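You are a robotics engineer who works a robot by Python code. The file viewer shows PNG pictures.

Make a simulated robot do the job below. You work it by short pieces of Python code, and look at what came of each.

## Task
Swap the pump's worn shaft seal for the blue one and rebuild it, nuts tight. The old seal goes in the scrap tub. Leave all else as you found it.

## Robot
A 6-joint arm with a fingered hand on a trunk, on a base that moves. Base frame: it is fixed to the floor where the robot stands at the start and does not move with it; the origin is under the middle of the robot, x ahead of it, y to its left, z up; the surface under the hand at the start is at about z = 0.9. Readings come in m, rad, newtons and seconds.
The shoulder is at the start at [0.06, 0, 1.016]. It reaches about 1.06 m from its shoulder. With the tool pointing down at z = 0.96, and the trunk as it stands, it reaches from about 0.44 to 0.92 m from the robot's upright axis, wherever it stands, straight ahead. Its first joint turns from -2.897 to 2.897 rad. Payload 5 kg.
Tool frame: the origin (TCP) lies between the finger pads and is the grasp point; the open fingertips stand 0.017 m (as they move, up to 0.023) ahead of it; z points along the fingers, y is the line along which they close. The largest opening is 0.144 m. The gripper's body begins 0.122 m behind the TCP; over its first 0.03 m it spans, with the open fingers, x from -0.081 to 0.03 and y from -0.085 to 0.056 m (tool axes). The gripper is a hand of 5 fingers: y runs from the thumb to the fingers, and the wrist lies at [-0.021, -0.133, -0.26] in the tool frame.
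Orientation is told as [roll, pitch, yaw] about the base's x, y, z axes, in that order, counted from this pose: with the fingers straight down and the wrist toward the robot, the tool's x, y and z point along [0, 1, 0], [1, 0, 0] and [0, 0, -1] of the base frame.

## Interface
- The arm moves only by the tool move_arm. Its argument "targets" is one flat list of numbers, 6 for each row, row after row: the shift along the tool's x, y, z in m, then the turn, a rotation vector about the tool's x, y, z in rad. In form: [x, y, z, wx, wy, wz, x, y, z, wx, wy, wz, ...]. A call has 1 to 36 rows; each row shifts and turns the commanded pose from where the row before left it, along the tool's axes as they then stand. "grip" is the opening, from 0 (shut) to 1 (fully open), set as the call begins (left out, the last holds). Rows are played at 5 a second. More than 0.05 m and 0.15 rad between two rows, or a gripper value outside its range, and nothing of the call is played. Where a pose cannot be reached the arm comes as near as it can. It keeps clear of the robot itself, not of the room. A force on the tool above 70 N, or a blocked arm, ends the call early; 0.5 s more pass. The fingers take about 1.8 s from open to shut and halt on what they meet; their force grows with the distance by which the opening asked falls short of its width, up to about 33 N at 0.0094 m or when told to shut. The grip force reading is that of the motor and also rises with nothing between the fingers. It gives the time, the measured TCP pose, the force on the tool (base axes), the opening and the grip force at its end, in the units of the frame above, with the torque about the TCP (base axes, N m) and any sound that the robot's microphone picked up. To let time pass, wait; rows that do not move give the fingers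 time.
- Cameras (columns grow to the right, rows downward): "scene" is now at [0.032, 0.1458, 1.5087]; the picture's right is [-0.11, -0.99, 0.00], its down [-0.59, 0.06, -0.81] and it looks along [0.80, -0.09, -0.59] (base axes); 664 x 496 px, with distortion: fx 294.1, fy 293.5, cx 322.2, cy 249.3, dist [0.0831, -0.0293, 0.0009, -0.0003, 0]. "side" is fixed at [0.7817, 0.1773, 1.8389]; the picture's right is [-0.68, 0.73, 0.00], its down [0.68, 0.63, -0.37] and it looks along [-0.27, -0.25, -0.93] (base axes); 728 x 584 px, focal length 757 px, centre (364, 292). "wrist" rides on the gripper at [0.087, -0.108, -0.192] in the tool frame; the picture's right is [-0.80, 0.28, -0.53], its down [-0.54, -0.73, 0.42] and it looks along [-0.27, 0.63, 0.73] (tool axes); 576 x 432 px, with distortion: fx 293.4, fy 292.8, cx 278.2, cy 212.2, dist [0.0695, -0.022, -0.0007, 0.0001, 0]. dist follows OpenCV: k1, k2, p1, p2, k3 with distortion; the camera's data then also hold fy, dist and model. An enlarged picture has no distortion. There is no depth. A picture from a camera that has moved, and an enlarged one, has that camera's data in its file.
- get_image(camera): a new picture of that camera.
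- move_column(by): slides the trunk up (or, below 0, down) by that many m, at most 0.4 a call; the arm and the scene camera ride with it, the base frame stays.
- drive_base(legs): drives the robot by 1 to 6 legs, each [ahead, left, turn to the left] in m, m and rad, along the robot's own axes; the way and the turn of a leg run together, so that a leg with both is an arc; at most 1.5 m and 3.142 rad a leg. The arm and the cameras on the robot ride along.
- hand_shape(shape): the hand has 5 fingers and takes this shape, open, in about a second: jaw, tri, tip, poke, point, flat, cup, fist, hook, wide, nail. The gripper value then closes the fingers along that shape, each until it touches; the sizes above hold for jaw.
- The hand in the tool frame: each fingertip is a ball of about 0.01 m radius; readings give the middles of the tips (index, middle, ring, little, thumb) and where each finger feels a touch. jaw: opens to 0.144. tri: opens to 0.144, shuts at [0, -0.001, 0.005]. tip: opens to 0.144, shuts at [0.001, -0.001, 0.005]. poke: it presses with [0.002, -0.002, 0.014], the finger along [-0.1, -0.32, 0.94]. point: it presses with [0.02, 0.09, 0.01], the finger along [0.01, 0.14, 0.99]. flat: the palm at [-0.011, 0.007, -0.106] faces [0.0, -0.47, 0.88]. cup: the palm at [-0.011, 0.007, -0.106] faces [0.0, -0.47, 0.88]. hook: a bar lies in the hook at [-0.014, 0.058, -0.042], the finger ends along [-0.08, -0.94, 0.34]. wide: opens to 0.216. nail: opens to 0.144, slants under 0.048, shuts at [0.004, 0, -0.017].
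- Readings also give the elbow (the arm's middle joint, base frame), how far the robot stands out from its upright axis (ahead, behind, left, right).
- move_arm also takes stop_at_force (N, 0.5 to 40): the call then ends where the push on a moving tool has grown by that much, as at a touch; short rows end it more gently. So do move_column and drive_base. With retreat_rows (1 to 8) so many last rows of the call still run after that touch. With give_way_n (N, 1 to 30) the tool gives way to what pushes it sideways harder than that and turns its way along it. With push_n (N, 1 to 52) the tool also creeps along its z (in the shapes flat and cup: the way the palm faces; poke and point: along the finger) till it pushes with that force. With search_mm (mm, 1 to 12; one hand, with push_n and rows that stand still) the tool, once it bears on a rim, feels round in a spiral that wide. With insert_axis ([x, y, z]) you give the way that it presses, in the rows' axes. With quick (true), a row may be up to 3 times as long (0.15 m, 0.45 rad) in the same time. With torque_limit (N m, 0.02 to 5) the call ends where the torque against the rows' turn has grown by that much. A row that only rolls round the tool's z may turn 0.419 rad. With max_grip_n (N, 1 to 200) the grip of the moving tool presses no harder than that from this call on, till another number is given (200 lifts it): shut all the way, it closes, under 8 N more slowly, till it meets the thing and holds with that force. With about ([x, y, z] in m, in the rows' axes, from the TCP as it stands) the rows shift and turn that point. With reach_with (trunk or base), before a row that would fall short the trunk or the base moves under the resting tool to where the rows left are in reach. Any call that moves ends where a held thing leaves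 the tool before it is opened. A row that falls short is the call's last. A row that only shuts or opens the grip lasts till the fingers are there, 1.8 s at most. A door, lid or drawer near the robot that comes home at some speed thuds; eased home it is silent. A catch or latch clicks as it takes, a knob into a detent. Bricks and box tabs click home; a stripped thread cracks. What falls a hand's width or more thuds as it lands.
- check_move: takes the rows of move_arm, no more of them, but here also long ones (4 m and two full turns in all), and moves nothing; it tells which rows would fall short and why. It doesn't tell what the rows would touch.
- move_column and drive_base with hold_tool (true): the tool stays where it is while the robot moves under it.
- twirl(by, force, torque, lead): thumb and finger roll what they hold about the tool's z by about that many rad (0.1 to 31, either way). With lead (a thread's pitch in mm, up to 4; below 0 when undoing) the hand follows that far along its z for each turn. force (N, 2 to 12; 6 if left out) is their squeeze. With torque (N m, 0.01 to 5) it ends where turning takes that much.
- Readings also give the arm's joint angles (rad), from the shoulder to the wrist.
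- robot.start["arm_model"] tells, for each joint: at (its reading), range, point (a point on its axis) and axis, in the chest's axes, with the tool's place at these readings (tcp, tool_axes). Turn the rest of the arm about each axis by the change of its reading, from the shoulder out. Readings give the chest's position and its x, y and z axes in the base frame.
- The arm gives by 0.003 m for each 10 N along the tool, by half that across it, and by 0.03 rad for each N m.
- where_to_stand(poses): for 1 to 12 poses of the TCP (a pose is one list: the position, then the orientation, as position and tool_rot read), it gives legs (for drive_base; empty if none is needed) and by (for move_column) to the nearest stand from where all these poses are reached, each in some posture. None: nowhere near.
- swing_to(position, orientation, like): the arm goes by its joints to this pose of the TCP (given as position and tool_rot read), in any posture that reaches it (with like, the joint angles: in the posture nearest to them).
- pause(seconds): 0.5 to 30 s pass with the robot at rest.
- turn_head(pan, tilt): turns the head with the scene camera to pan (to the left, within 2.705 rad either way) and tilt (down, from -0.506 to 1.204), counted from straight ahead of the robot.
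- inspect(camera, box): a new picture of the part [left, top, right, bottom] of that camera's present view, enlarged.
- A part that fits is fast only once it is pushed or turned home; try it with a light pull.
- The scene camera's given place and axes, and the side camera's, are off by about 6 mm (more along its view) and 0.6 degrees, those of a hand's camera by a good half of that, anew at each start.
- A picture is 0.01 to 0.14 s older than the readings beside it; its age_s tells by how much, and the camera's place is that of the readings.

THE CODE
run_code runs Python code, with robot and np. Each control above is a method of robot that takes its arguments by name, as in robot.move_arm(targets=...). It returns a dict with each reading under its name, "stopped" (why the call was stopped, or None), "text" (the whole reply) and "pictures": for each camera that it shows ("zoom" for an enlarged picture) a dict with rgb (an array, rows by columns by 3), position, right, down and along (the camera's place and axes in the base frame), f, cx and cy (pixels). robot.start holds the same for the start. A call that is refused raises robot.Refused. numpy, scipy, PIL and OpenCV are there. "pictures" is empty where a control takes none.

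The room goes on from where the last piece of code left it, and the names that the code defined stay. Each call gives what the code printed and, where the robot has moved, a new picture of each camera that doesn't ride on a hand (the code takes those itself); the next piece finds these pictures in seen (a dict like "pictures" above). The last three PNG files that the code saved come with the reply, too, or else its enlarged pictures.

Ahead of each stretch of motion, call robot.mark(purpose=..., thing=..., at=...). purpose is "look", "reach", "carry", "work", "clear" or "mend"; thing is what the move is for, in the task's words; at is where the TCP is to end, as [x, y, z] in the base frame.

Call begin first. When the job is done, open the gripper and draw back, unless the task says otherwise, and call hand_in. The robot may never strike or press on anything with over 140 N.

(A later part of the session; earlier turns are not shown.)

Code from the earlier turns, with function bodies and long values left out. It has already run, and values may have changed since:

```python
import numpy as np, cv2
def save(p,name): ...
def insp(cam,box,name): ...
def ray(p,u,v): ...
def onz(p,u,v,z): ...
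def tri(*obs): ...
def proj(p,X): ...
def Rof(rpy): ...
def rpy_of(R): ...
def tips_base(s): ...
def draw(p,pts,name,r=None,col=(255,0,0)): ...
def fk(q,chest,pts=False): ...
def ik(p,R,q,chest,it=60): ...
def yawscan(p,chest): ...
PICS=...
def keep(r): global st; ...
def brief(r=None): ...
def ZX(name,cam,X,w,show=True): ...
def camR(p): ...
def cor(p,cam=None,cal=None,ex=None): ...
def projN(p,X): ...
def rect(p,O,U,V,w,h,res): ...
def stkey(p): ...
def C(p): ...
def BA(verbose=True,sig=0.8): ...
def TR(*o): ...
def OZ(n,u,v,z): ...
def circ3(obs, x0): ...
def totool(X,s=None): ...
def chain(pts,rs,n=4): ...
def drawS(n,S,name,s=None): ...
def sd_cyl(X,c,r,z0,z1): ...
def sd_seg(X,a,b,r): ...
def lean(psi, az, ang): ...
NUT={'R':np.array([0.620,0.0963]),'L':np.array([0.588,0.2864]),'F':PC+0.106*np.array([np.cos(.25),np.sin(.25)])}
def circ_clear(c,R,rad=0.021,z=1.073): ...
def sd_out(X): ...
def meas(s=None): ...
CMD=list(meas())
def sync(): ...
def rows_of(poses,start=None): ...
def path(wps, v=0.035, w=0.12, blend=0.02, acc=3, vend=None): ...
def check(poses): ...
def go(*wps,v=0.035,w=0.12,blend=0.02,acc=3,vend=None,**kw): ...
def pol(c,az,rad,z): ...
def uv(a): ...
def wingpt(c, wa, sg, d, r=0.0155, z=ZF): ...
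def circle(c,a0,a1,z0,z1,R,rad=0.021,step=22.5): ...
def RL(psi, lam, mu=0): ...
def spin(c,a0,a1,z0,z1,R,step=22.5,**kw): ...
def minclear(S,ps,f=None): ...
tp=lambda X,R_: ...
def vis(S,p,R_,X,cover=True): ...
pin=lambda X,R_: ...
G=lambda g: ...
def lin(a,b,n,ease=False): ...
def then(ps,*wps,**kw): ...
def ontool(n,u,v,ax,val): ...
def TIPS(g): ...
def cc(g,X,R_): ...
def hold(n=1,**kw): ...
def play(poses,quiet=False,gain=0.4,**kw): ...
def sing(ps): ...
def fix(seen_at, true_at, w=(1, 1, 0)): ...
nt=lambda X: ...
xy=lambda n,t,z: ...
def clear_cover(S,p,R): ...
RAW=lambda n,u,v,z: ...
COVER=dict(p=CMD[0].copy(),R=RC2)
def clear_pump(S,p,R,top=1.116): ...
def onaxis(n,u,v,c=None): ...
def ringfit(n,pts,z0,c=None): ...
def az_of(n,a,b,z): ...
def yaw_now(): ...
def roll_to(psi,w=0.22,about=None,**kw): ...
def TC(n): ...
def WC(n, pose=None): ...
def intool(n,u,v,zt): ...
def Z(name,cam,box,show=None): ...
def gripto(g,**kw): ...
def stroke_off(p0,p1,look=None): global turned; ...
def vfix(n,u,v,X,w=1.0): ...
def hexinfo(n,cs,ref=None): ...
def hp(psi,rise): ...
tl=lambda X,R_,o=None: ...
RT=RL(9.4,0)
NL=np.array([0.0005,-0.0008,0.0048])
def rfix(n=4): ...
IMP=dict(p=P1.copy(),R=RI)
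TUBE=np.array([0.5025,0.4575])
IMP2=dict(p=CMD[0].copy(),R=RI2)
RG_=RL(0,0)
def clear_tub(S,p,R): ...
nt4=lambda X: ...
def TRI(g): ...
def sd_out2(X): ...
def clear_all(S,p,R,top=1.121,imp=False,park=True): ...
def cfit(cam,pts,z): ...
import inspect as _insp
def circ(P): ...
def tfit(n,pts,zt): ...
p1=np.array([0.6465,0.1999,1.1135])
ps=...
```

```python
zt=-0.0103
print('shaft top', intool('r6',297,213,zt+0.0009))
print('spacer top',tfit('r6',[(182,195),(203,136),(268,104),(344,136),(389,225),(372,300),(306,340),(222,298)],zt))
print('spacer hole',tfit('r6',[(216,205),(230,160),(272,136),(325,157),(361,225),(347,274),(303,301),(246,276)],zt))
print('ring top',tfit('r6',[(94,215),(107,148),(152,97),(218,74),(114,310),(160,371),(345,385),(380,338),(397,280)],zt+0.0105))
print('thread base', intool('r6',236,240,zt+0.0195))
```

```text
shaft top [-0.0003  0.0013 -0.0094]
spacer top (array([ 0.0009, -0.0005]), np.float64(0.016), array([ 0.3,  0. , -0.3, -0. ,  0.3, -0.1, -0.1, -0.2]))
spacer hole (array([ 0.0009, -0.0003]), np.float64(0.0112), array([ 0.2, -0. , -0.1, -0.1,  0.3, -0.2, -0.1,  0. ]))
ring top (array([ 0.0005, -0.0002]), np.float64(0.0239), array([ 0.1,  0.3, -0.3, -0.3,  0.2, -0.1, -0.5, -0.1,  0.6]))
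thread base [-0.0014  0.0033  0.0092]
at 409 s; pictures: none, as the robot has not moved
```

```python
p1=np.array([0.6478,0.1994,1.1118])
ps=[(p1,RG_)]+[(np.array([p1[0],p1[1],z]),RG_) for z in [1.110,1.1075]+list(np.arange(1.104,1.0715,-0.004))]+[(np.array([p1[0],p1[1],1.0695]),RG_)]
r=play(ps,gain=0,stop_at_force=4)
ZX('r5','wrist',CMD[0]+[0,0,0.004],110)
ZX('s2','scene',np.array([0.6474,0.2006,1.075]),110)
print(CMD[0])
```

```text
t 412.5 pos [0.6473 0.1979 1.0709] rpy [0.  0.1 0.1] F [0.7, 2.0, 1.1] T [0.03, -0.02, -0.02] gap 0.0385 gf 9.1 stop stopped in row 13: the force on the tool changed by as much as was asked; the commanded pose now lies on the row's line, as far along as the tool got
   off mm [-0.5 -1.5  1.4] deg [-0.    0.06  0.06]
    touch: [[0.0094, 0.023, 0.0059], [-0.008, 0.0213, 0.0042], -, -, [-0.0008, -0.0235, 0.0037]]
[0.6478 0.1994 1.0709]
at 413 s; pictures: scene, side, r5.png, s2.png
```

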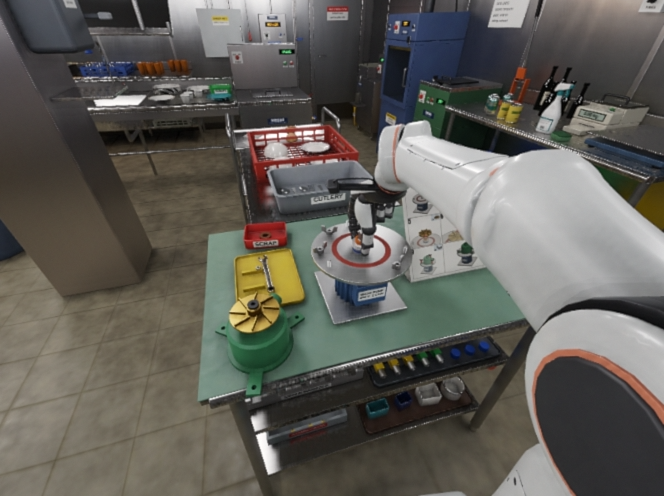

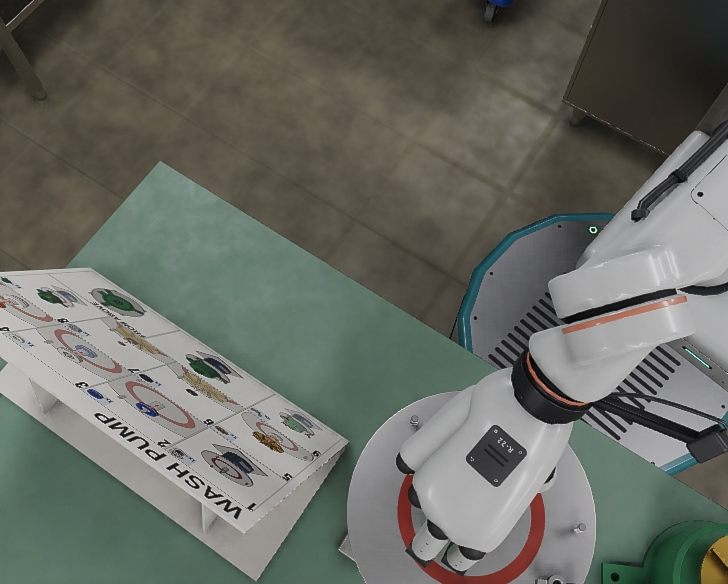

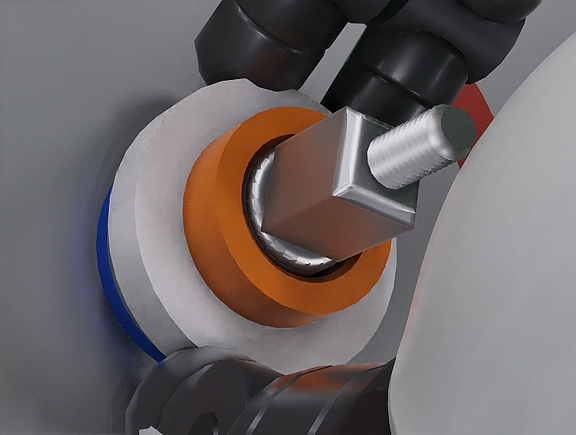

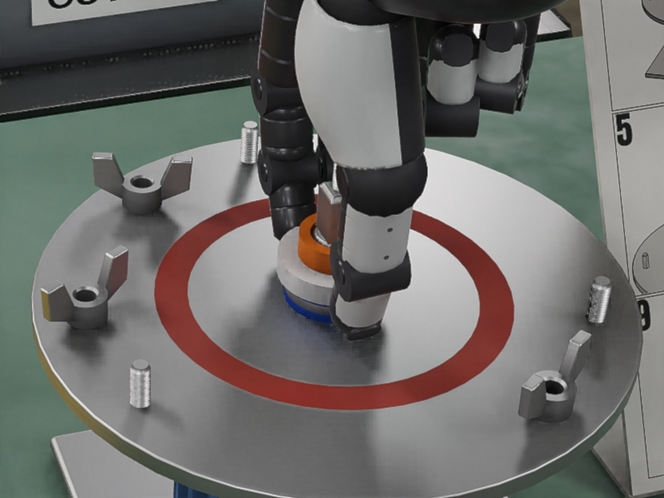

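```python
cs=[(348,106),(332,195),(415,229)]
zt=1.0709-1.102
P=np.array([CMD[0]+CMD[1]@intool('r5',u,v,zt) for u,v in cs]);print(P)
for a,b in ((0,1),(1,2)):
    d=P[b]-P[a];print(np.linalg.norm(d),np.degrees(np.arctan2(d[1],d[0])))
print('centre',(P[0]+P[2])/2,'top',CMD[0]+CMD[1]@intool('r5',459,127,1.0709-1.1206))
print(IMP,IMP2,COVER,TUBE)
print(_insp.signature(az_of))
```

```text
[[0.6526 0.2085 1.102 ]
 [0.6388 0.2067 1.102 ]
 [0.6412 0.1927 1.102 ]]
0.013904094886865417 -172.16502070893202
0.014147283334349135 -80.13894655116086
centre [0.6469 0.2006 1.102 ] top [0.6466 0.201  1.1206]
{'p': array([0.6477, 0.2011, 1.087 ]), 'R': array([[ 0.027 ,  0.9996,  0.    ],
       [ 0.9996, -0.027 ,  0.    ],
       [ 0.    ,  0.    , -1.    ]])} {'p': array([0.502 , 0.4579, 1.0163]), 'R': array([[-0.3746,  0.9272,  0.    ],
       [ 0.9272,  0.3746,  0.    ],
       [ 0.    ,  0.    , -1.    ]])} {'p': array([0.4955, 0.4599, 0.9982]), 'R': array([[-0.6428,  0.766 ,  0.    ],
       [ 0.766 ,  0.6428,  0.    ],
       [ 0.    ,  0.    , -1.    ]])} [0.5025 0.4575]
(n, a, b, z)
at 413 s; pictures: none, as the robot has not moved
```

```python
p=CMD[0].copy()
R22=IMP2['R']
robot.mark(purpose='clear',thing='white ring',at=[p[0],p[1],1.14])
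play([(p+[0,0.0005,0.0005],RG_)]*2,gain=0,grip=G(0.062),quiet=True)
ps=path([(np.array([p[0],p[1],1.155]),RG_),(np.array([0.56,0.37,1.15]),RL(14,0)),(np.array([0.502,0.458,1.10]),R22),(np.array([0.502,0.458,1.052]),R22)],v=0.04,blend=0.03)
print(len(ps),[round(minclear(TRI(0.118),[q],clear_all),1) for q in ps]);check(ps)
robot.mark(purpose='reach',thing='impeller',at=list(IMP2['p']))
play(ps,gain=0,grip=G(0.118))
ZX('i1','wrist',np.array([0.5025,0.4575,1.02]),230)
```

```text
13 [np.float64(9.5), np.float64(22.9), np.float64(31.5), np.float64(26.2), np.float64(21.2), np.float64(21.5), np.float64(22.0), np.float64(16.1), np.float64(8.6), np.float64(0.0), np.float64(-10.7), np.float64(-11.2), np.float64(-12.2)]
check: every row is in reach
fingertips at the last pose, as now bent (base frame): [[0.535, 0.486, 1.046], [0.544, 0.463, 1.046], [0.506, 0.423, 1.131], [0.51, 0.406, 1.14], [0.462, 0.443, 1.048]]
t 418.0 pos [0.5024 0.4592 1.0524] rpy [-0.3  0.2 21.7] F [0.7, 0.0, 0.8] T [-0.01, 0.0, 0.01] gap 0.1194 gf 0.1 stop None
   off mm [0.4 1.2 0.4] deg [-0.38  0.03 -0.34]
at 418 s; pictures: scene, side, i1.png
```

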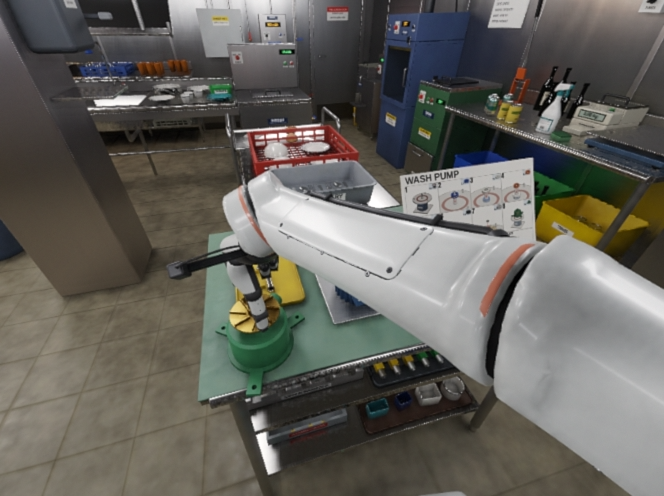

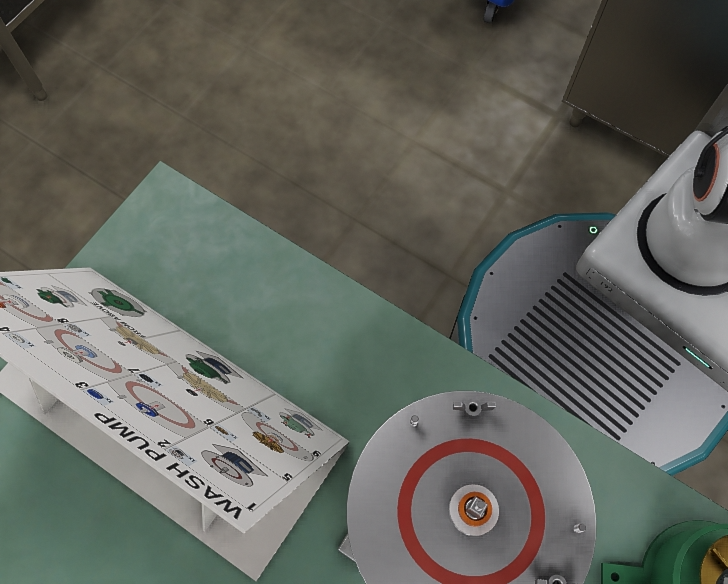

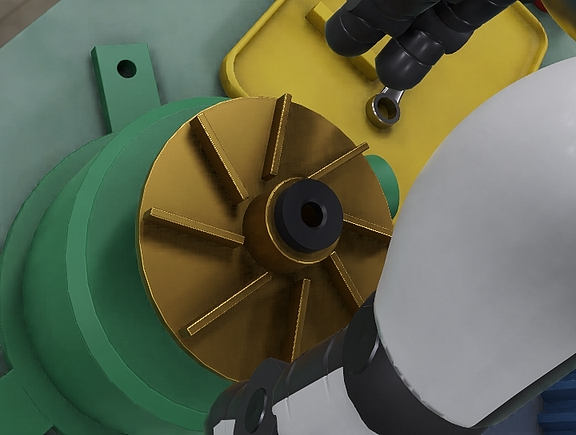

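```python
z0=CMD[0][2]
for dz in (0,-0.0015):
    print('disc',tfit('i1',[(141,232),(147,181),(172,136),(210,106),(255,96),(310,109),(350,139),(152,288),(185,346),(220,374)],z0-1.0153-dz))
    print('washer',tfit('i1',[(283,212),(291,187),(310,179),(333,189),(343,216),(336,242),(316,251),(293,240)],z0-1.0393-dz))
    print('hole',intool('i1',314,214,z0-1.0393-dz))
    ends=[(149,212),(199,117),(288,95),(367,146),(190,331)]
    P=np.array([intool('i1',u,v,z0-1.0233-dz) for u,v in ends])[:,:2];c,r=circ(P);print('vanes',c,r)
    W=(CMD[1][:2,:2]@(P-c).T).T;print(np.degrees(np.arctan2(W[:,1],W[:,0]))%45)
```

```text
disc (array([-0.0028, -0.0013]), np.float64(0.0517), array([-0.3,  0.2,  0.1,  0.2,  0.1, -0.1, -0.2, -0.5,  0.2,  0.3]))
washer (array([-0.0027, -0.0013]), np.float64(0.0121), array([-0.3, -0.1, -0. ,  0.4, -0.4, -0.1,  0.1,  0.3]))
hole [-0.0027 -0.0012  0.0127]
vanes [-0.002  -0.0019] 0.05013059017668577
[ 0.3057  0.4332 44.4802 44.0617  0.2955]
disc (array([-0.0034, -0.0006]), np.float64(0.0521), array([-0.3,  0.2,  0.1,  0.2,  0.1, -0.1, -0.2, -0.5,  0.2,  0.3]))
washer (array([-0.0034, -0.0005]), np.float64(0.0122), array([-0.3, -0.1, -0. ,  0.4, -0.4, -0.1,  0.1,  0.3]))
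hole [-0.0034 -0.0005  0.0142]
vanes [-0.0026 -0.0012] 0.05045722827313891
[ 0.3057  0.4332 44.4802 44.0617  0.2955]
at 418 s; pictures: none, as the robot has not moved
```

```python
d=R22@np.array([-0.0025,-0.0007,0]);pg=np.array([0.502,0.458,1.016])+d
R224=RL(22.4,0)
robot.mark(purpose='reach',thing='impeller',at=list(pg))
play(path([(pg+[0,0,0.02],R224),(pg,R224)],v=0.015),gain=0,stop_at_force=5)
gripto(0,max_grip_n=14)
brief()
ZX('i2','wrist',CMD[0]+[0,0,0.005],250)
```

```text
t 419.9 pos [0.503  0.4572 1.016 ] rpy [-0.2  0.1 22.2] F [-1.0, -0.1, -0.7] T [-0.01, 0.03, 0.0] gap 0.1194 gf 0.0 stop None
   off mm [0.7 1.8 0. ] deg [-0.26  0.02 -0.23]
t 421.4 pos [0.5031 0.4572 1.0162] rpy [-0.2  0.1 22.2] F [0.3, 0.7, -0.7] T [0.02, 0.0, -0.02] gap 0.1017 gf 4.7 stop None
at 421 s; pictures: scene, side, i2.png
```

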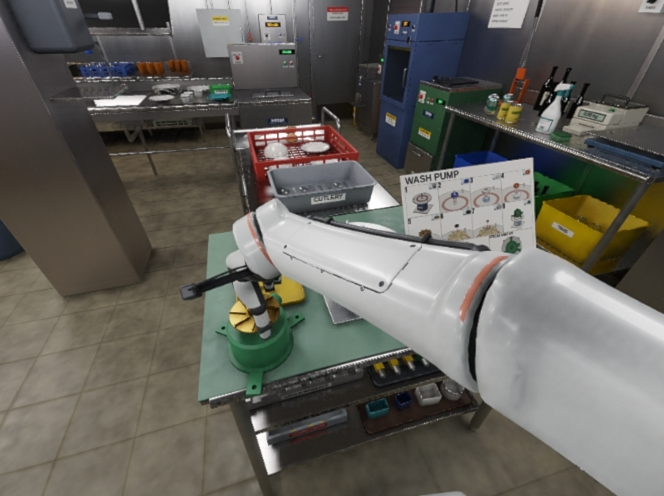

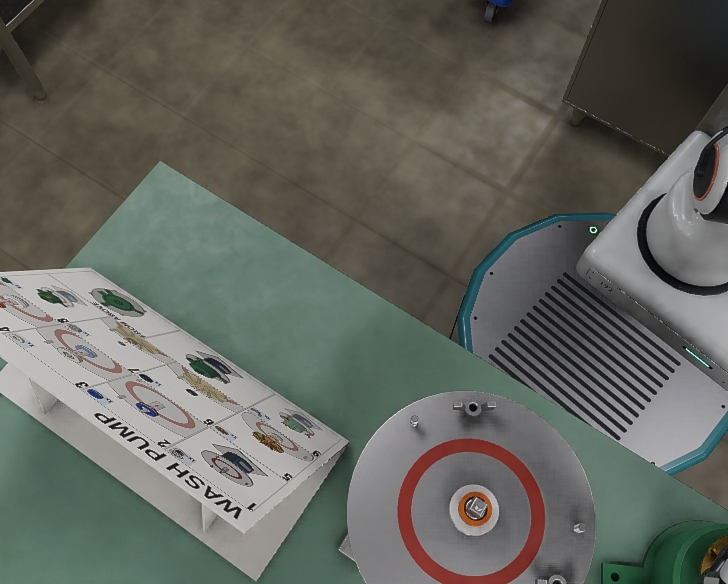

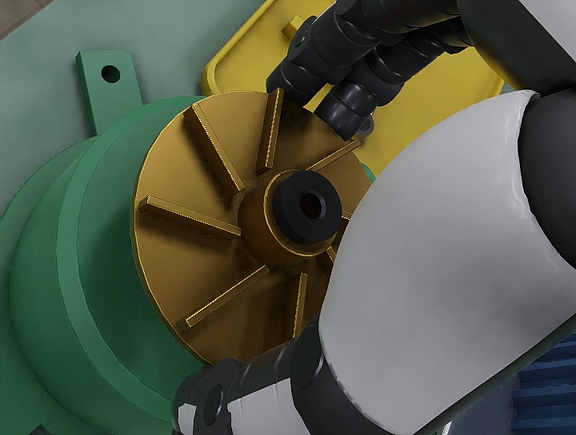

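```python
hold(1)
```

```text
t 422.2 pos [0.5029 0.4574 1.0158] rpy [-0.2  0.2 22.2] F [0.6, 0.5, -0.7] T [-0.02, 0.01, 0.01] gap 0.0967 gf 14.6 stop None
   off mm [ 0.6  2.  -0.2] deg [-0.3   0.13 -0.23]
    mean force: [0.13, 0.42, 0.04] | touch: [[0.01, 0.0509, 0.0049], [-0.0129, 0.0489, 0.0044], -, -, [-0.0005, -0.0512, 0.0048]]
at 422 s; pictures: scene, side
```

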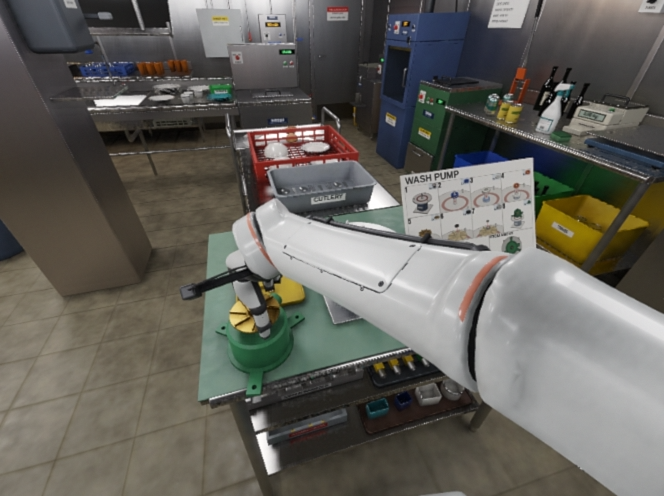

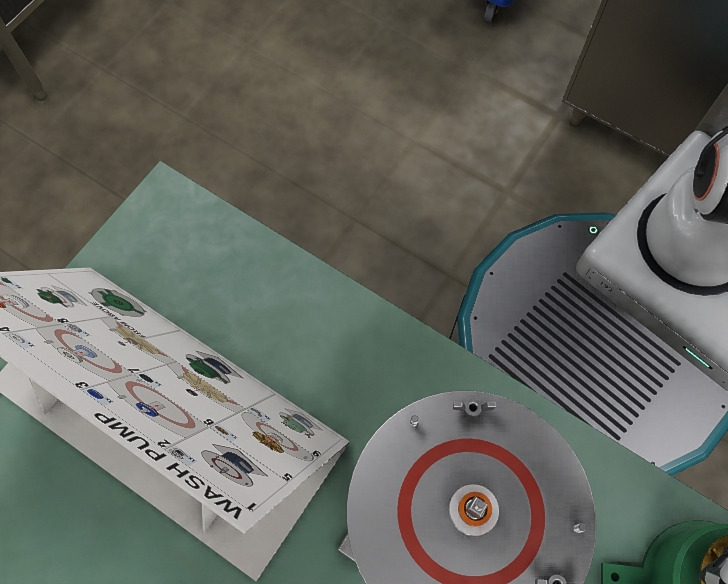

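```python
RI=RL(-2.0,0)
p=CMD[0].copy()
robot.mark(purpose='carry',thing='impeller with washer',at=[0.6475,0.2005,1.087])
wps=[(p+[0,0,0.04],R224),(np.array([0.52,0.43,1.135]),RL(19,0)),(np.array([0.6,0.28,1.16]),RL(5,0)),(np.array([0.6475,0.2005,1.16]),RI),(np.array([0.6475,0.2005,1.132]),RI)]
ps=path(wps,v=0.026,blend=0.03,acc=4)
print(len(ps));check(ps);print(np.round([q[0] for q in ps],3))
play(ps,gain=0)
ZX('i3','wrist',CMD[0]+[0,0,0.005],250)
ZX('s2','scene',np.array([0.6474,0.2006,1.10]),110)
```

```text
20
check: every row is in reach
fingertips at the last pose, as now bent (base frame): [[0.706, 0.211, 1.127], [0.704, 0.187, 1.128], [0.636, 0.167, 1.22], [0.635, 0.151, 1.229], [0.588, 0.203, 1.129]]
[[0.502 0.455 1.022]
 [0.502 0.455 1.034]
 [0.504 0.454 1.052]
 [0.507 0.449 1.076]
 [0.512 0.442 1.099]
 [0.518 0.433 1.12 ]
 [0.526 0.419 1.134]
 [0.536 0.4   1.14 ]
 [0.548 0.378 1.144]
 [0.559 0.357 1.147]
 [0.57  0.335 1.151]
 [0.582 0.314 1.154]
 [0.593 0.292 1.158]
 [0.605 0.271 1.16 ]
 [0.618 0.25  1.16 ]
 [0.63  0.229 1.16 ]
 [0.641 0.211 1.156]
 [0.647 0.201 1.149]
 [0.647 0.2   1.138]
 [0.648 0.2   1.132]]
t 426.7 pos [0.6481 0.2013 1.134 ] rpy [-0.1 -0.1 -1.9] F [0.1, 0.4, -3.8] T [-0.03, -0.07, 0.0] gap 0.0961 gf 14.2 stop None
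   off mm [0.6 0.8 2. ] deg [-0.12 -0.05  0.11]
    touch: [[0.0106, 0.0512, 0.0061], [-0.0117, 0.049, 0.0054], -, -, [0.0001, -0.0512, 0.0043]]
at 427 s; pictures: scene, side, i3.png, s2.png
```

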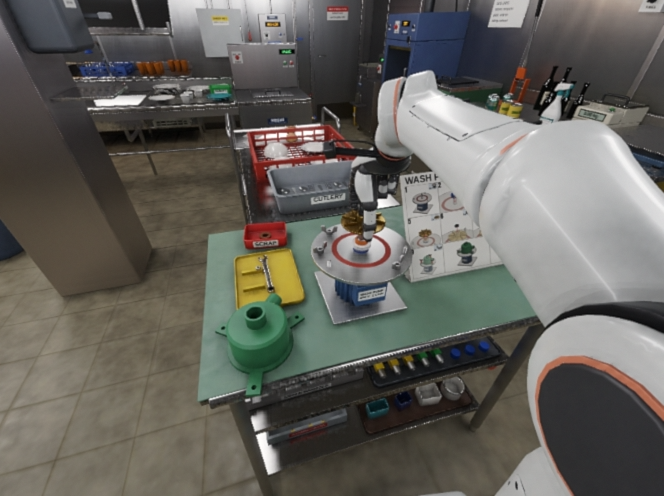

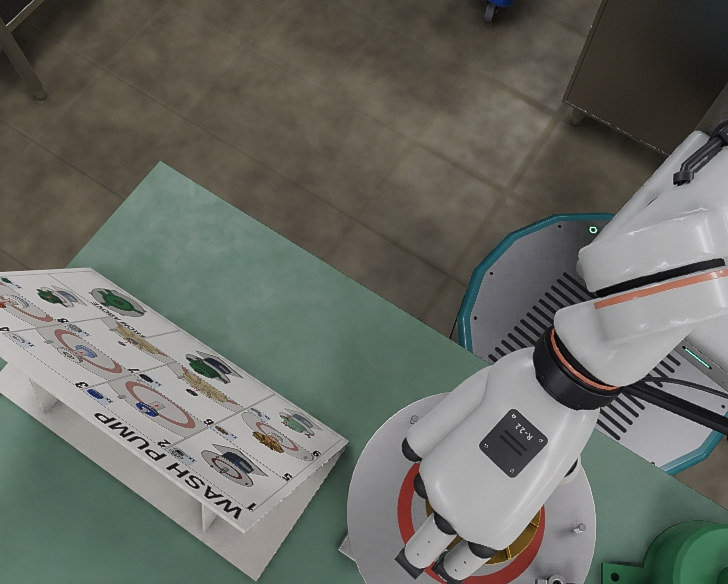

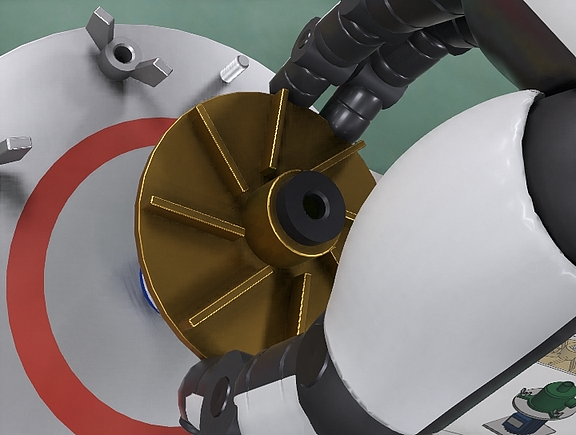

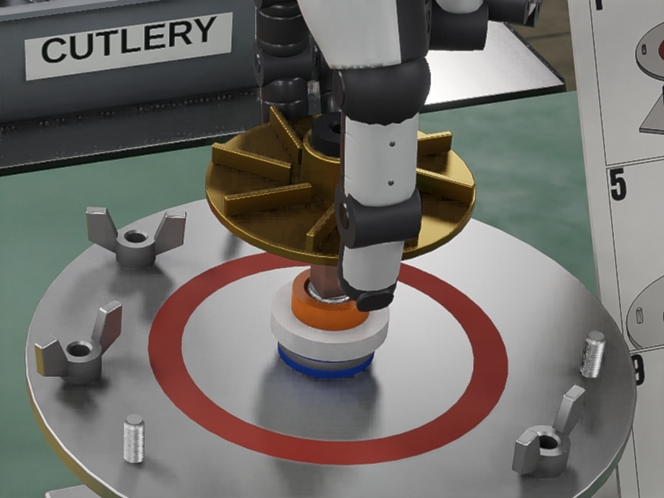

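```python
z0=CMD[0][2]
for dz in (0,0.001):
    print('disc',tfit('i3',[(139,222),(147,172),(172,129),(212,101),(255,93),(310,108),(350,139),(150,278),(178,330),(205,358)],0.001+dz))
    print('washer',tfit('i3',[(282,205),(290,180),(309,171),(333,182),(345,211),(338,237),(317,246),(294,235)],-0.023+dz))
    print('hole',intool('i3',315,207,-0.023+dz))
    ends=[(151,200),(199,106),(286,90),(363,142),(193,323)]
    P=np.array([intool('i3',u,v,-0.007+dz) for u,v in ends])[:,:2];c,r=circ(P);print('vanes',c,r)
    W=(CMD[1][:2,:2]@(P-c).T).T;print(np.degrees(np.arctan2(W[:,1],W[:,0]))%45)
for dz in (0,0.002):
    print('red inner',tfit('i3',[(44,290),(48,240),(66,192),(100,158),(150,146),(52,340),(75,385),(120,418),(165,427)],z0+dz-1.052))
    print('red outer',tfit('i3',[(7,290),(12,230),(35,178),(80,135),(140,118),(14,350),(35,402),(57,432)],z0+dz-1.052))
    print('stud F',CMD[0]+[0,0,dz]+CMD[1]@intool('i3',242,62,z0+dz-1.0703))
Z('i4','wrist',[100,60,340,240]);Z('i5','wrist',[0,0,576,432])
```

```text
disc (array([-0.002 , -0.0007]), np.float64(0.0526), array([ 0.6,  0.4, -0.1, -0.5, -0.4,  0. ,  0.4,  0.1, -0.2, -0.4]))
washer (array([ 0.0004, -0.0013]), np.float64(0.0126), array([-0. , -0.4, -0. ,  0.5, -0.1, -0.3, -0.1,  0.5]))
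hole [ 0.0003 -0.001  -0.023 ]
vanes [-0.0001 -0.0007] 0.05036697817980588
[20.6232 20.5125 19.9447 20.3869 20.4847]
disc (array([-0.0025, -0.0001]), np.float64(0.0528), array([ 0.6,  0.4, -0.1, -0.5, -0.4,  0. ,  0.4,  0.1, -0.2, -0.4]))
washer (array([-0.0001, -0.0007]), np.float64(0.0126), array([-0. , -0.4, -0. ,  0.5, -0.1, -0.3, -0.1,  0.5]))
hole [-0.0002 -0.0004 -0.022 ]
vanes [-0.0005 -0.0001] 0.05062591889624131
[20.6232 20.5125 19.9447 20.3869 20.4847]
red inner (array([ 0.0004, -0.0014]), np.float64(0.0603), array([-1.4, -1. ,  0.9,  1.6, -1.1, -0.3,  1.1,  0.6, -0.4]))
red outer (array([-0.002 , -0.0013]), np.float64(0.076), array([-1.6, -0.1,  1.1,  1.3, -1.2, -0.9,  0.3,  1. ]))
stud F [0.7488 0.2178 1.0703]
red inner (array([-0.0003, -0.0006]), np.float64(0.0607), array([-1.5, -1. ,  0.9,  1.6, -1.2, -0.3,  1.1,  0.6, -0.4]))
red outer (array([-0.0026, -0.0006]), np.float64(0.0765), array([-1.6, -0.1,  1.1,  1.3, -1.2, -0.9,  0.3,  1. ]))
stud F [0.7504 0.2172 1.0703]
at 427 s; pictures: 643_zoom.png, 644_zoom.png
```

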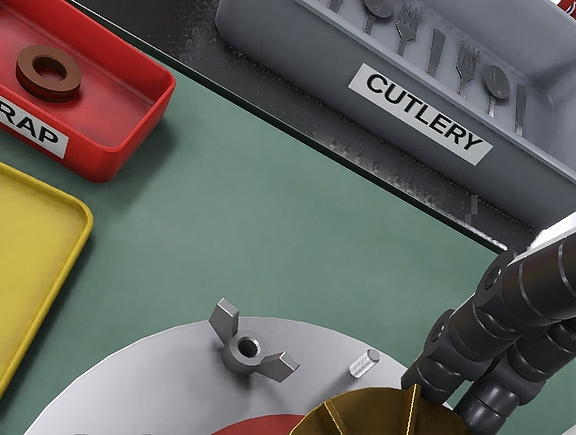

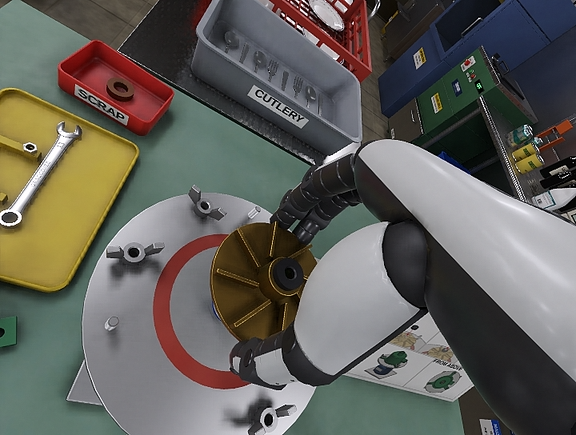

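```python
RI=RL(-1.7,0)
play(path([(np.array([0.6472,0.2002,1.109]),RI)],v=0.012),gain=0,stop_at_force=3)
ZX('i6','wrist',NUT['F'] if len(NUT['F'])==3 else np.array([*NUT['F'],1.0703]),60)
ZX('i7','wrist',np.array([*NUT['L'][:2],1.0703]),60)
ZX('i8','wrist',CMD[0]+[0,0,0.02],80)
```

```text
t 428.1 pos [0.6482 0.2006 1.108 ] rpy [-0.2 -0.1 -1.9] F [-0.1, -0.1, -5.1] T [0.0, 0.03, -0.03] gap 0.0952 gf 14.1 stop None
   off mm [ 1.   0.4 -1. ] deg [-0.17 -0.05 -0.19]
    touch: [[0.0101, 0.0513, 0.0053], [-0.0122, 0.0489, 0.0054], -, -, [-0.0012, -0.0511, 0.0043]]
at 428 s; pictures: scene, side, i6.png, i7.png, i8.png
```

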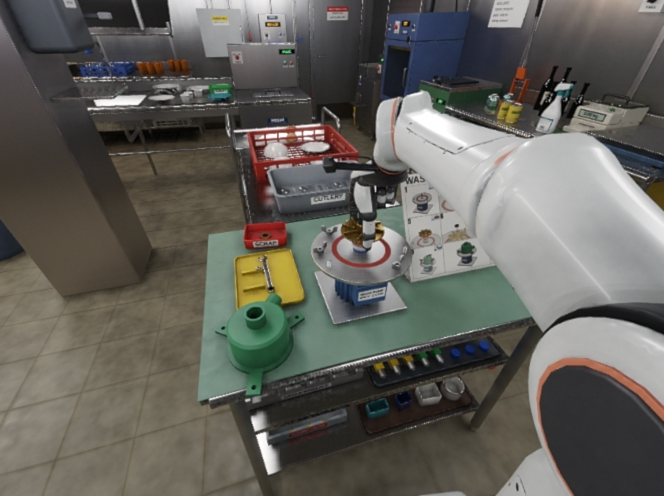

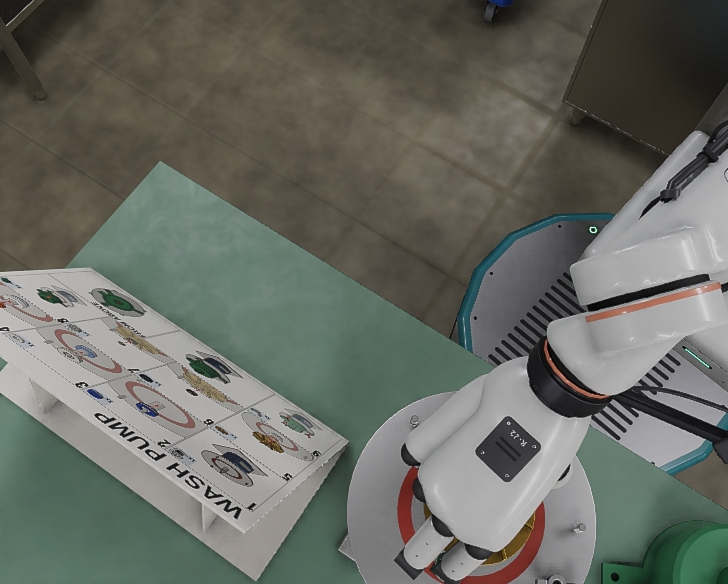

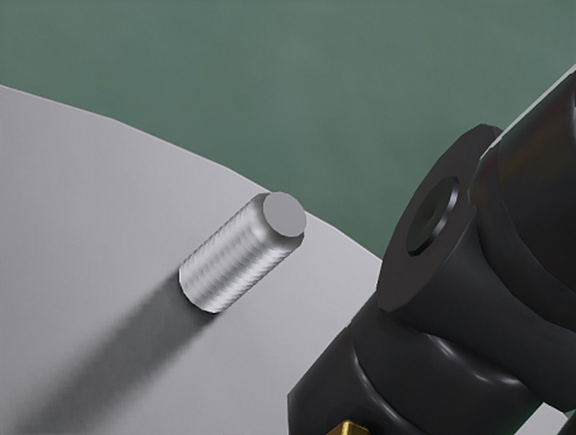

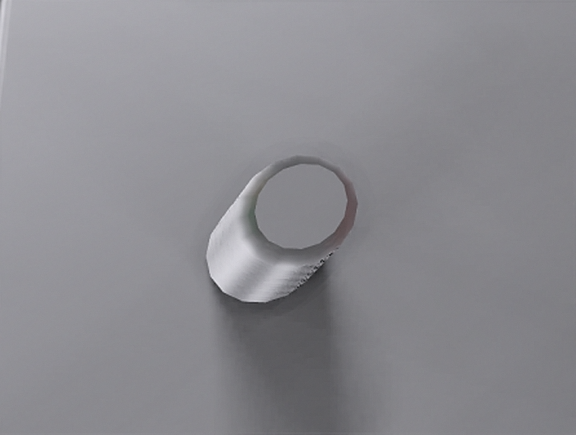

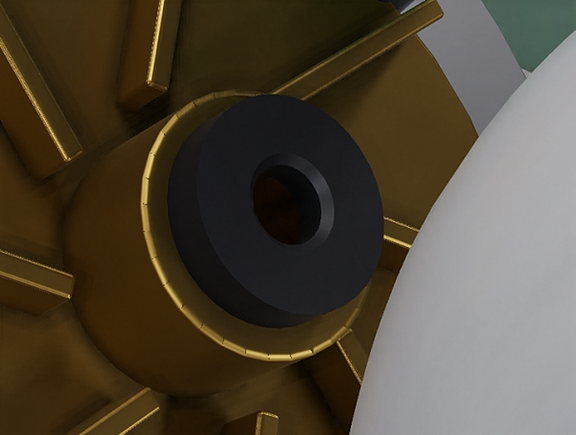

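```python
def toolray(n,u,v):
    a=intool(n,u,v,0.0);b=intool(n,u,v,0.05);d=b-a;return a,d/np.linalg.norm(d)
def posefix(obs,R=None):
    R=CMD[1] if R is None else R
    A=[];B=[]
    for n,u,v,X in obs:
        a,d=toolray(n,u,v);a=R@a;d=R@d;M=np.eye(3)-np.outer(d,d)
        A.append(M);B.append(M@(np.array(X)-a))
    A=np.vstack(A);B=np.concatenate(B);p=np.linalg.lstsq(A,B,rcond=None)[0]
    return p,np.round((A@p-B)*1e3,2)
SF=np.array([*NUT['F'][:2],1.0703]);SL=np.array([*NUT['L'][:2],1.0703]);SR=np.array([*NUT['R'][:2],1.0703])
print(posefix([('i6',284,214,SF),('i7',302,206,SL)]),CMD[0])
print(posefix([('i6',284,214,SF),('i7',302,206,SL)],meas()[1]))
print('washer hole',intool('i8',293,202,-0.0225))
print('hub',tfit('i8',[(144,200),(153,150),(185,108),(235,93),(160,270),(200,325),(260,356),(320,348)],-0.0165))
```

```text
(array([0.6462, 0.2017, 1.11  ]), array([ 0.12,  0.29,  0.02, -0.12, -0.29, -0.02])) [0.6472 0.2002 1.109 ]
(array([0.6461, 0.2018, 1.1099]), array([ 0.01,  0.02,  0.  , -0.01, -0.02, -0.  ]))
washer hole [-0.0006  0.0003 -0.0225]
hub (array([-0.0006, -0.0003]), np.float64(0.0146), array([ 0. ,  0.1,  0.1, -0.1, -0. , -0. , -0. ,  0.1]))
at 428 s; pictures: none, as the robot has not moved
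```

```python
p1=np.array([0.6478,0.1996,1.1078])
ps=[(p1,RI)]+[(np.array([p1[0],p1[1],z]),RI) for z in [1.1060,1.1042,1.1020,1.099,1.096,1.093,1.090,1.0875,1.0855]]
r=play(ps,gain=0,stop_at_force=4)
ZX('i8','wrist',CMD[0]+[0,0,0.02],110)
ZX('s2','scene',np.array([0.6474,0.2006,1.09]),110)
print(CMD[0])
```

```text
t 431.2 pos [0.6479 0.1991 1.0883] rpy [-0.2 -0.1 -1.9] F [0.3, 1.1, -2.8] T [-0.03, -0.01, 0.02] gap 0.0938 gf 14.0 stop stopped in row 10: the force on the tool changed by as much as was asked; the commanded pose now lies on the row's line, as far along as the tool got
   off mm [ 0.1 -0.5  2.8] deg [-0.17 -0.05 -0.19]
    touch: [[0.0097, 0.0509, 0.0055], [-0.0119, 0.0494, 0.0055], -, -, [0.0008, -0.0511, 0.0037]]
[0.6478 0.1996 1.0882]
at 431 s; pictures: scene, side, i8.png, s2.png
```

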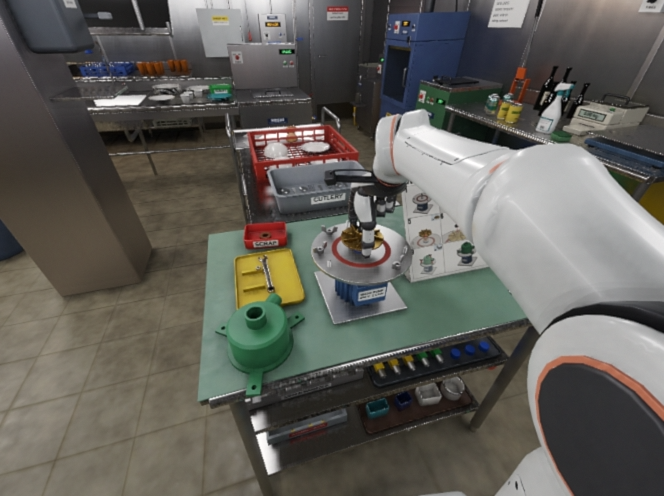

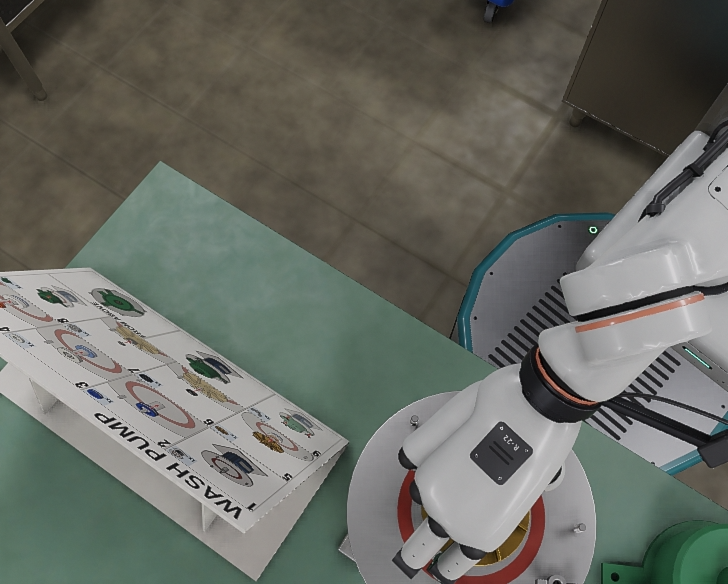

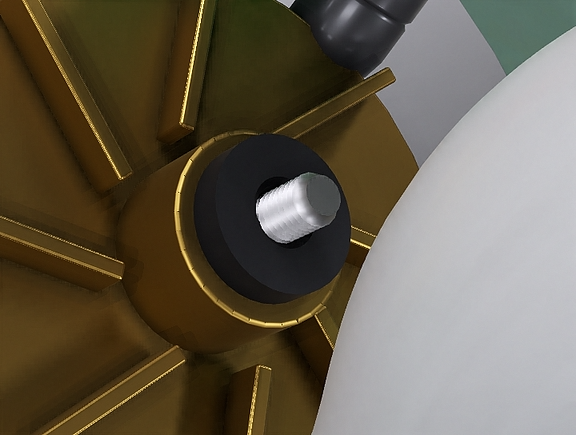

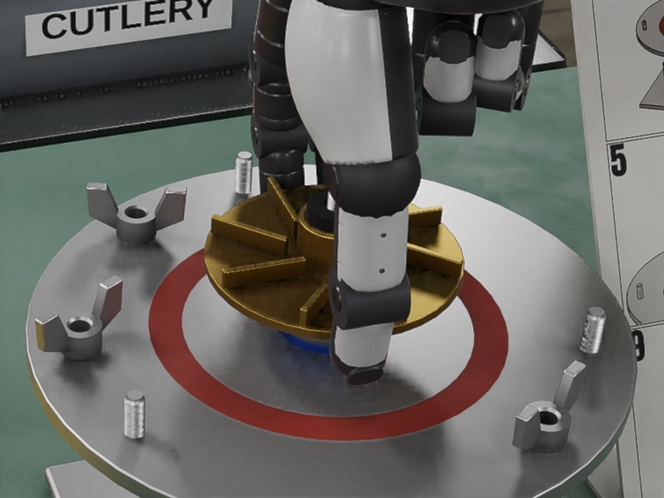

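```python
z0=CMD[0][2]
for zt in (z0-1.1206,):
    print('top',intool('i8',323,194,zt))
for zw in (1.110,1.111):
    print(zw,tfit('i8',[(213,208),(225,160),(262,134),(320,152),(350,222),(335,270),(295,292),(240,268)],z0-zw))
print('NL',NL, 'TIPS',TIPS(0.03).shape)
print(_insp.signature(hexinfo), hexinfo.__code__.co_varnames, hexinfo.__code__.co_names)
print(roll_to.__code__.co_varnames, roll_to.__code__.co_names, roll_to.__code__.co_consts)
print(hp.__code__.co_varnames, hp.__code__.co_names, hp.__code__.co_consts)
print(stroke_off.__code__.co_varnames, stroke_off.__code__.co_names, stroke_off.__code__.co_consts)
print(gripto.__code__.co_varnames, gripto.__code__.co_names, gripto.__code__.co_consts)
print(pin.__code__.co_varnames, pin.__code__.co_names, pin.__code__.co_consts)
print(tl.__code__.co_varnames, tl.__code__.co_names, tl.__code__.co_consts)
print([k for k in PICS])
```

```text
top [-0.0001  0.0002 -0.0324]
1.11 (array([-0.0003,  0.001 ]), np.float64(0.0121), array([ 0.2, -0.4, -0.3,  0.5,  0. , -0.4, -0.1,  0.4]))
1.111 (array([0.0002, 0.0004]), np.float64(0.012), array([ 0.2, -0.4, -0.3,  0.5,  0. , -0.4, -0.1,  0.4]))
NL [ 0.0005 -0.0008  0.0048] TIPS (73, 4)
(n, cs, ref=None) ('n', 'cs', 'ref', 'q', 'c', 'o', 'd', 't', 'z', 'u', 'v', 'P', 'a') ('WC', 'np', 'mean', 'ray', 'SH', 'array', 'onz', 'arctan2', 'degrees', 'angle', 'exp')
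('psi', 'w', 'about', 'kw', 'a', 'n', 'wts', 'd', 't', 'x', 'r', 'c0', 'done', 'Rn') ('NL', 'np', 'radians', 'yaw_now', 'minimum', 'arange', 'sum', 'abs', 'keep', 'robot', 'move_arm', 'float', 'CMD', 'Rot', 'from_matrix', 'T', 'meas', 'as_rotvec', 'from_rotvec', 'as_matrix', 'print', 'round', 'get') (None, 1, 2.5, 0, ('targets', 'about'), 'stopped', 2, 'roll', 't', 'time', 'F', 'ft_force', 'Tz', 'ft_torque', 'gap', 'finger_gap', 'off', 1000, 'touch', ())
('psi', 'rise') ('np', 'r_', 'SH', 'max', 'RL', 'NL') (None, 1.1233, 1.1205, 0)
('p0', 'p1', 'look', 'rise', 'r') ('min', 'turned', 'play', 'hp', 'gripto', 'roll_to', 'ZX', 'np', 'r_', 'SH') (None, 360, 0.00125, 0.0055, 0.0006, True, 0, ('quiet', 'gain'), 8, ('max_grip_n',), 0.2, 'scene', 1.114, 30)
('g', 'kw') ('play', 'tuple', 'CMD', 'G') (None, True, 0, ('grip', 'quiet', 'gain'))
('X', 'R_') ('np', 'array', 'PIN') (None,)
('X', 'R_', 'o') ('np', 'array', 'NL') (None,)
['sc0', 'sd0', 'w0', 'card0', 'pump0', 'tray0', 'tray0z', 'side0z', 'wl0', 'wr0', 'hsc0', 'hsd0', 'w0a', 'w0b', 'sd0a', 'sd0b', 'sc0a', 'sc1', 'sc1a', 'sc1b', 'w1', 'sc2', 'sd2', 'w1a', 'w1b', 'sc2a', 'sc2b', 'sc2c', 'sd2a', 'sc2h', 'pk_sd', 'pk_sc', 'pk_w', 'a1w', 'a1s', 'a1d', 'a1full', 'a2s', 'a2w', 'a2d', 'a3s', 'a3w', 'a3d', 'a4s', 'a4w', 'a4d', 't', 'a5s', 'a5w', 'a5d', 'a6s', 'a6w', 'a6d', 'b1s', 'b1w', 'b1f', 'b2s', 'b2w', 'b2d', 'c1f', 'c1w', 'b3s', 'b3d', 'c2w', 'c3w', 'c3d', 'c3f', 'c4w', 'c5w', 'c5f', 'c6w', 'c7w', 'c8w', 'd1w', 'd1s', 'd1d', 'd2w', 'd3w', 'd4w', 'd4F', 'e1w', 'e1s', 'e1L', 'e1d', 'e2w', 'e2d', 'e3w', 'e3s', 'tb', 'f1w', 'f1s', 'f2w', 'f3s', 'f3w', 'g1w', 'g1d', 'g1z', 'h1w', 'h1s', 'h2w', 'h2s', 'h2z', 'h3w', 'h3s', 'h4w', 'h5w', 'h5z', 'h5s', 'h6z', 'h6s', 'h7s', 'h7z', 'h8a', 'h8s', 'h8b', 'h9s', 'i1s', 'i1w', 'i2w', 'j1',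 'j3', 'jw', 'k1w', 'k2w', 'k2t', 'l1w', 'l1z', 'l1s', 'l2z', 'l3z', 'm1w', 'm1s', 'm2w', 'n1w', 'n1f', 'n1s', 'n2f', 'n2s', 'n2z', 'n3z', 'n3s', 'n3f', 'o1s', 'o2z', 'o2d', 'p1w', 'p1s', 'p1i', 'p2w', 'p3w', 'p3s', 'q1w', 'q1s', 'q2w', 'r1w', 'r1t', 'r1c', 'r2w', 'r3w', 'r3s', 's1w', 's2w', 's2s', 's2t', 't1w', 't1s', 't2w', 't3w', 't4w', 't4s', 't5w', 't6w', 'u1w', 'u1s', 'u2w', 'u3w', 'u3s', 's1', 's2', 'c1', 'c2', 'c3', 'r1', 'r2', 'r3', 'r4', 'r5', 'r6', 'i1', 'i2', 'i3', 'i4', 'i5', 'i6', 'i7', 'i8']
at 431 s; pictures: none, as the robot has not moved
```

```python
p=CMD[0].copy()
robot.mark(purpose='clear',thing='impeller',at=[p[0],p[1],1.15])
play([(np.array([p[0],p[1]+0.0004,1.0865]),RI)],gain=0,quiet=True)
play([(CMD[0].copy(),RI)]*2,gain=0,grip=G(0.120),quiet=True)
play(path([(np.array([p[0],p[1],1.145]),RI),(np.array([0.67,0.26,1.17]),RL(3,0))],v=0.035,blend=0.03),gain=0)
robot.mark(purpose='reach',thing='hex nut',at=[0.7572,0.4778,0.924])
keep(robot.hand_shape(shape='tip'))
ZX('s2','scene',np.array([0.6474,0.2006,1.09]),110)
ps=path([(np.array([0.745,0.45,1.12]),RT),(np.array([0.7572,0.4778,1.02]),RT),(np.array([0.7572,0.4778,0.952]),RT)],v=0.04,blend=0.03)
print([round(float(minclear(TIPS(0.1),[q],clear_all)),1) for q in ps]);check(ps)
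```

```text
t 435.4 pos [0.6688 0.2601 1.1692] rpy [-0.3  0.1  2.9] F [-1.0, 0.1, 0.5] T [0.0, 0.03, 0.0] gap 0.1198 gf 0.0 stop None
   off mm [-1.2  0.1 -0.8] deg [-0.35  0.1  -0.08]
[68.6, 69.3, 60.8, 57.8, 60.8, 56.8, 48.6, 35.5, 26.8, 23.8, 21.9, 21.5]
check: every row is in reach
fingertips at the last pose, as now bent (base frame): [[0.837, 0.492, 0.947], [0.754, 0.466, 1.016], [0.753, 0.442, 1.03], [0.754, 0.425, 1.039], [0.676, 0.465, 0.948]]
at 436 s; pictures: scene, side, s2.png
```

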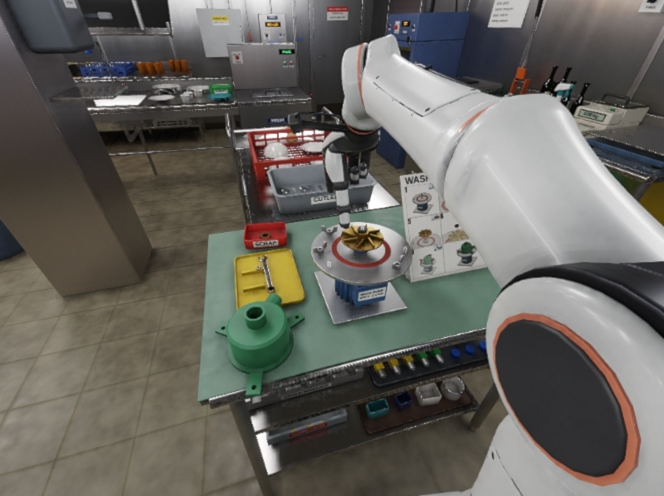

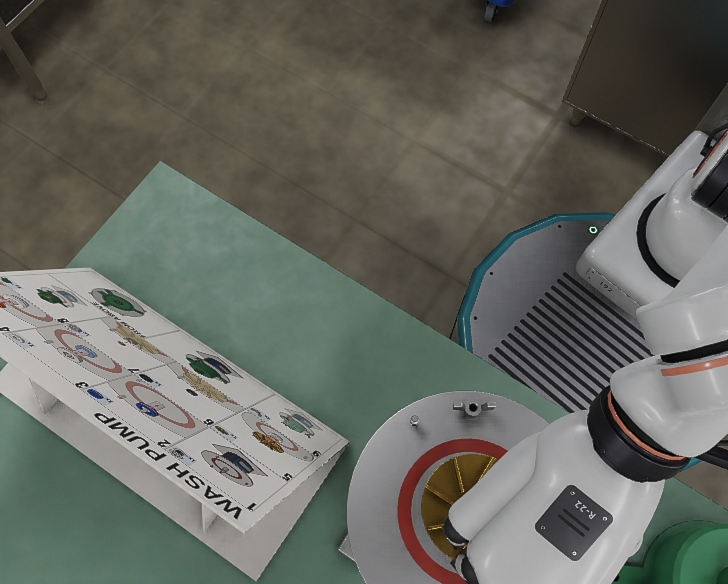

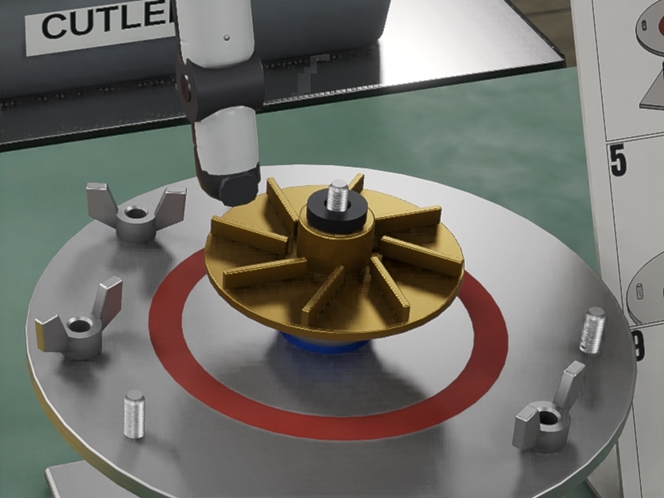

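```python
play(ps,gain=0,grip=G(0.023))
ZX('h1','wrist',np.array([0.7572,0.4778,0.921]),70)
ZX('h2','wrist',np.array([0.7572,0.4778,0.925]),160)
```

```text
t 439.8 pos [0.758  0.4771 0.9517] rpy [-0.2 -0.2  9.3] F [-0.2, 0.8, -0.3] T [0.01, -0.03, -0.02] gap 0.0226 gf 0.1 stop None
   off mm [ 0.8 -0.7 -0.3] deg [-0.13 -0.25 -0.12]
at 440 s; pictures: scene, side, h1.png, h2.png
```

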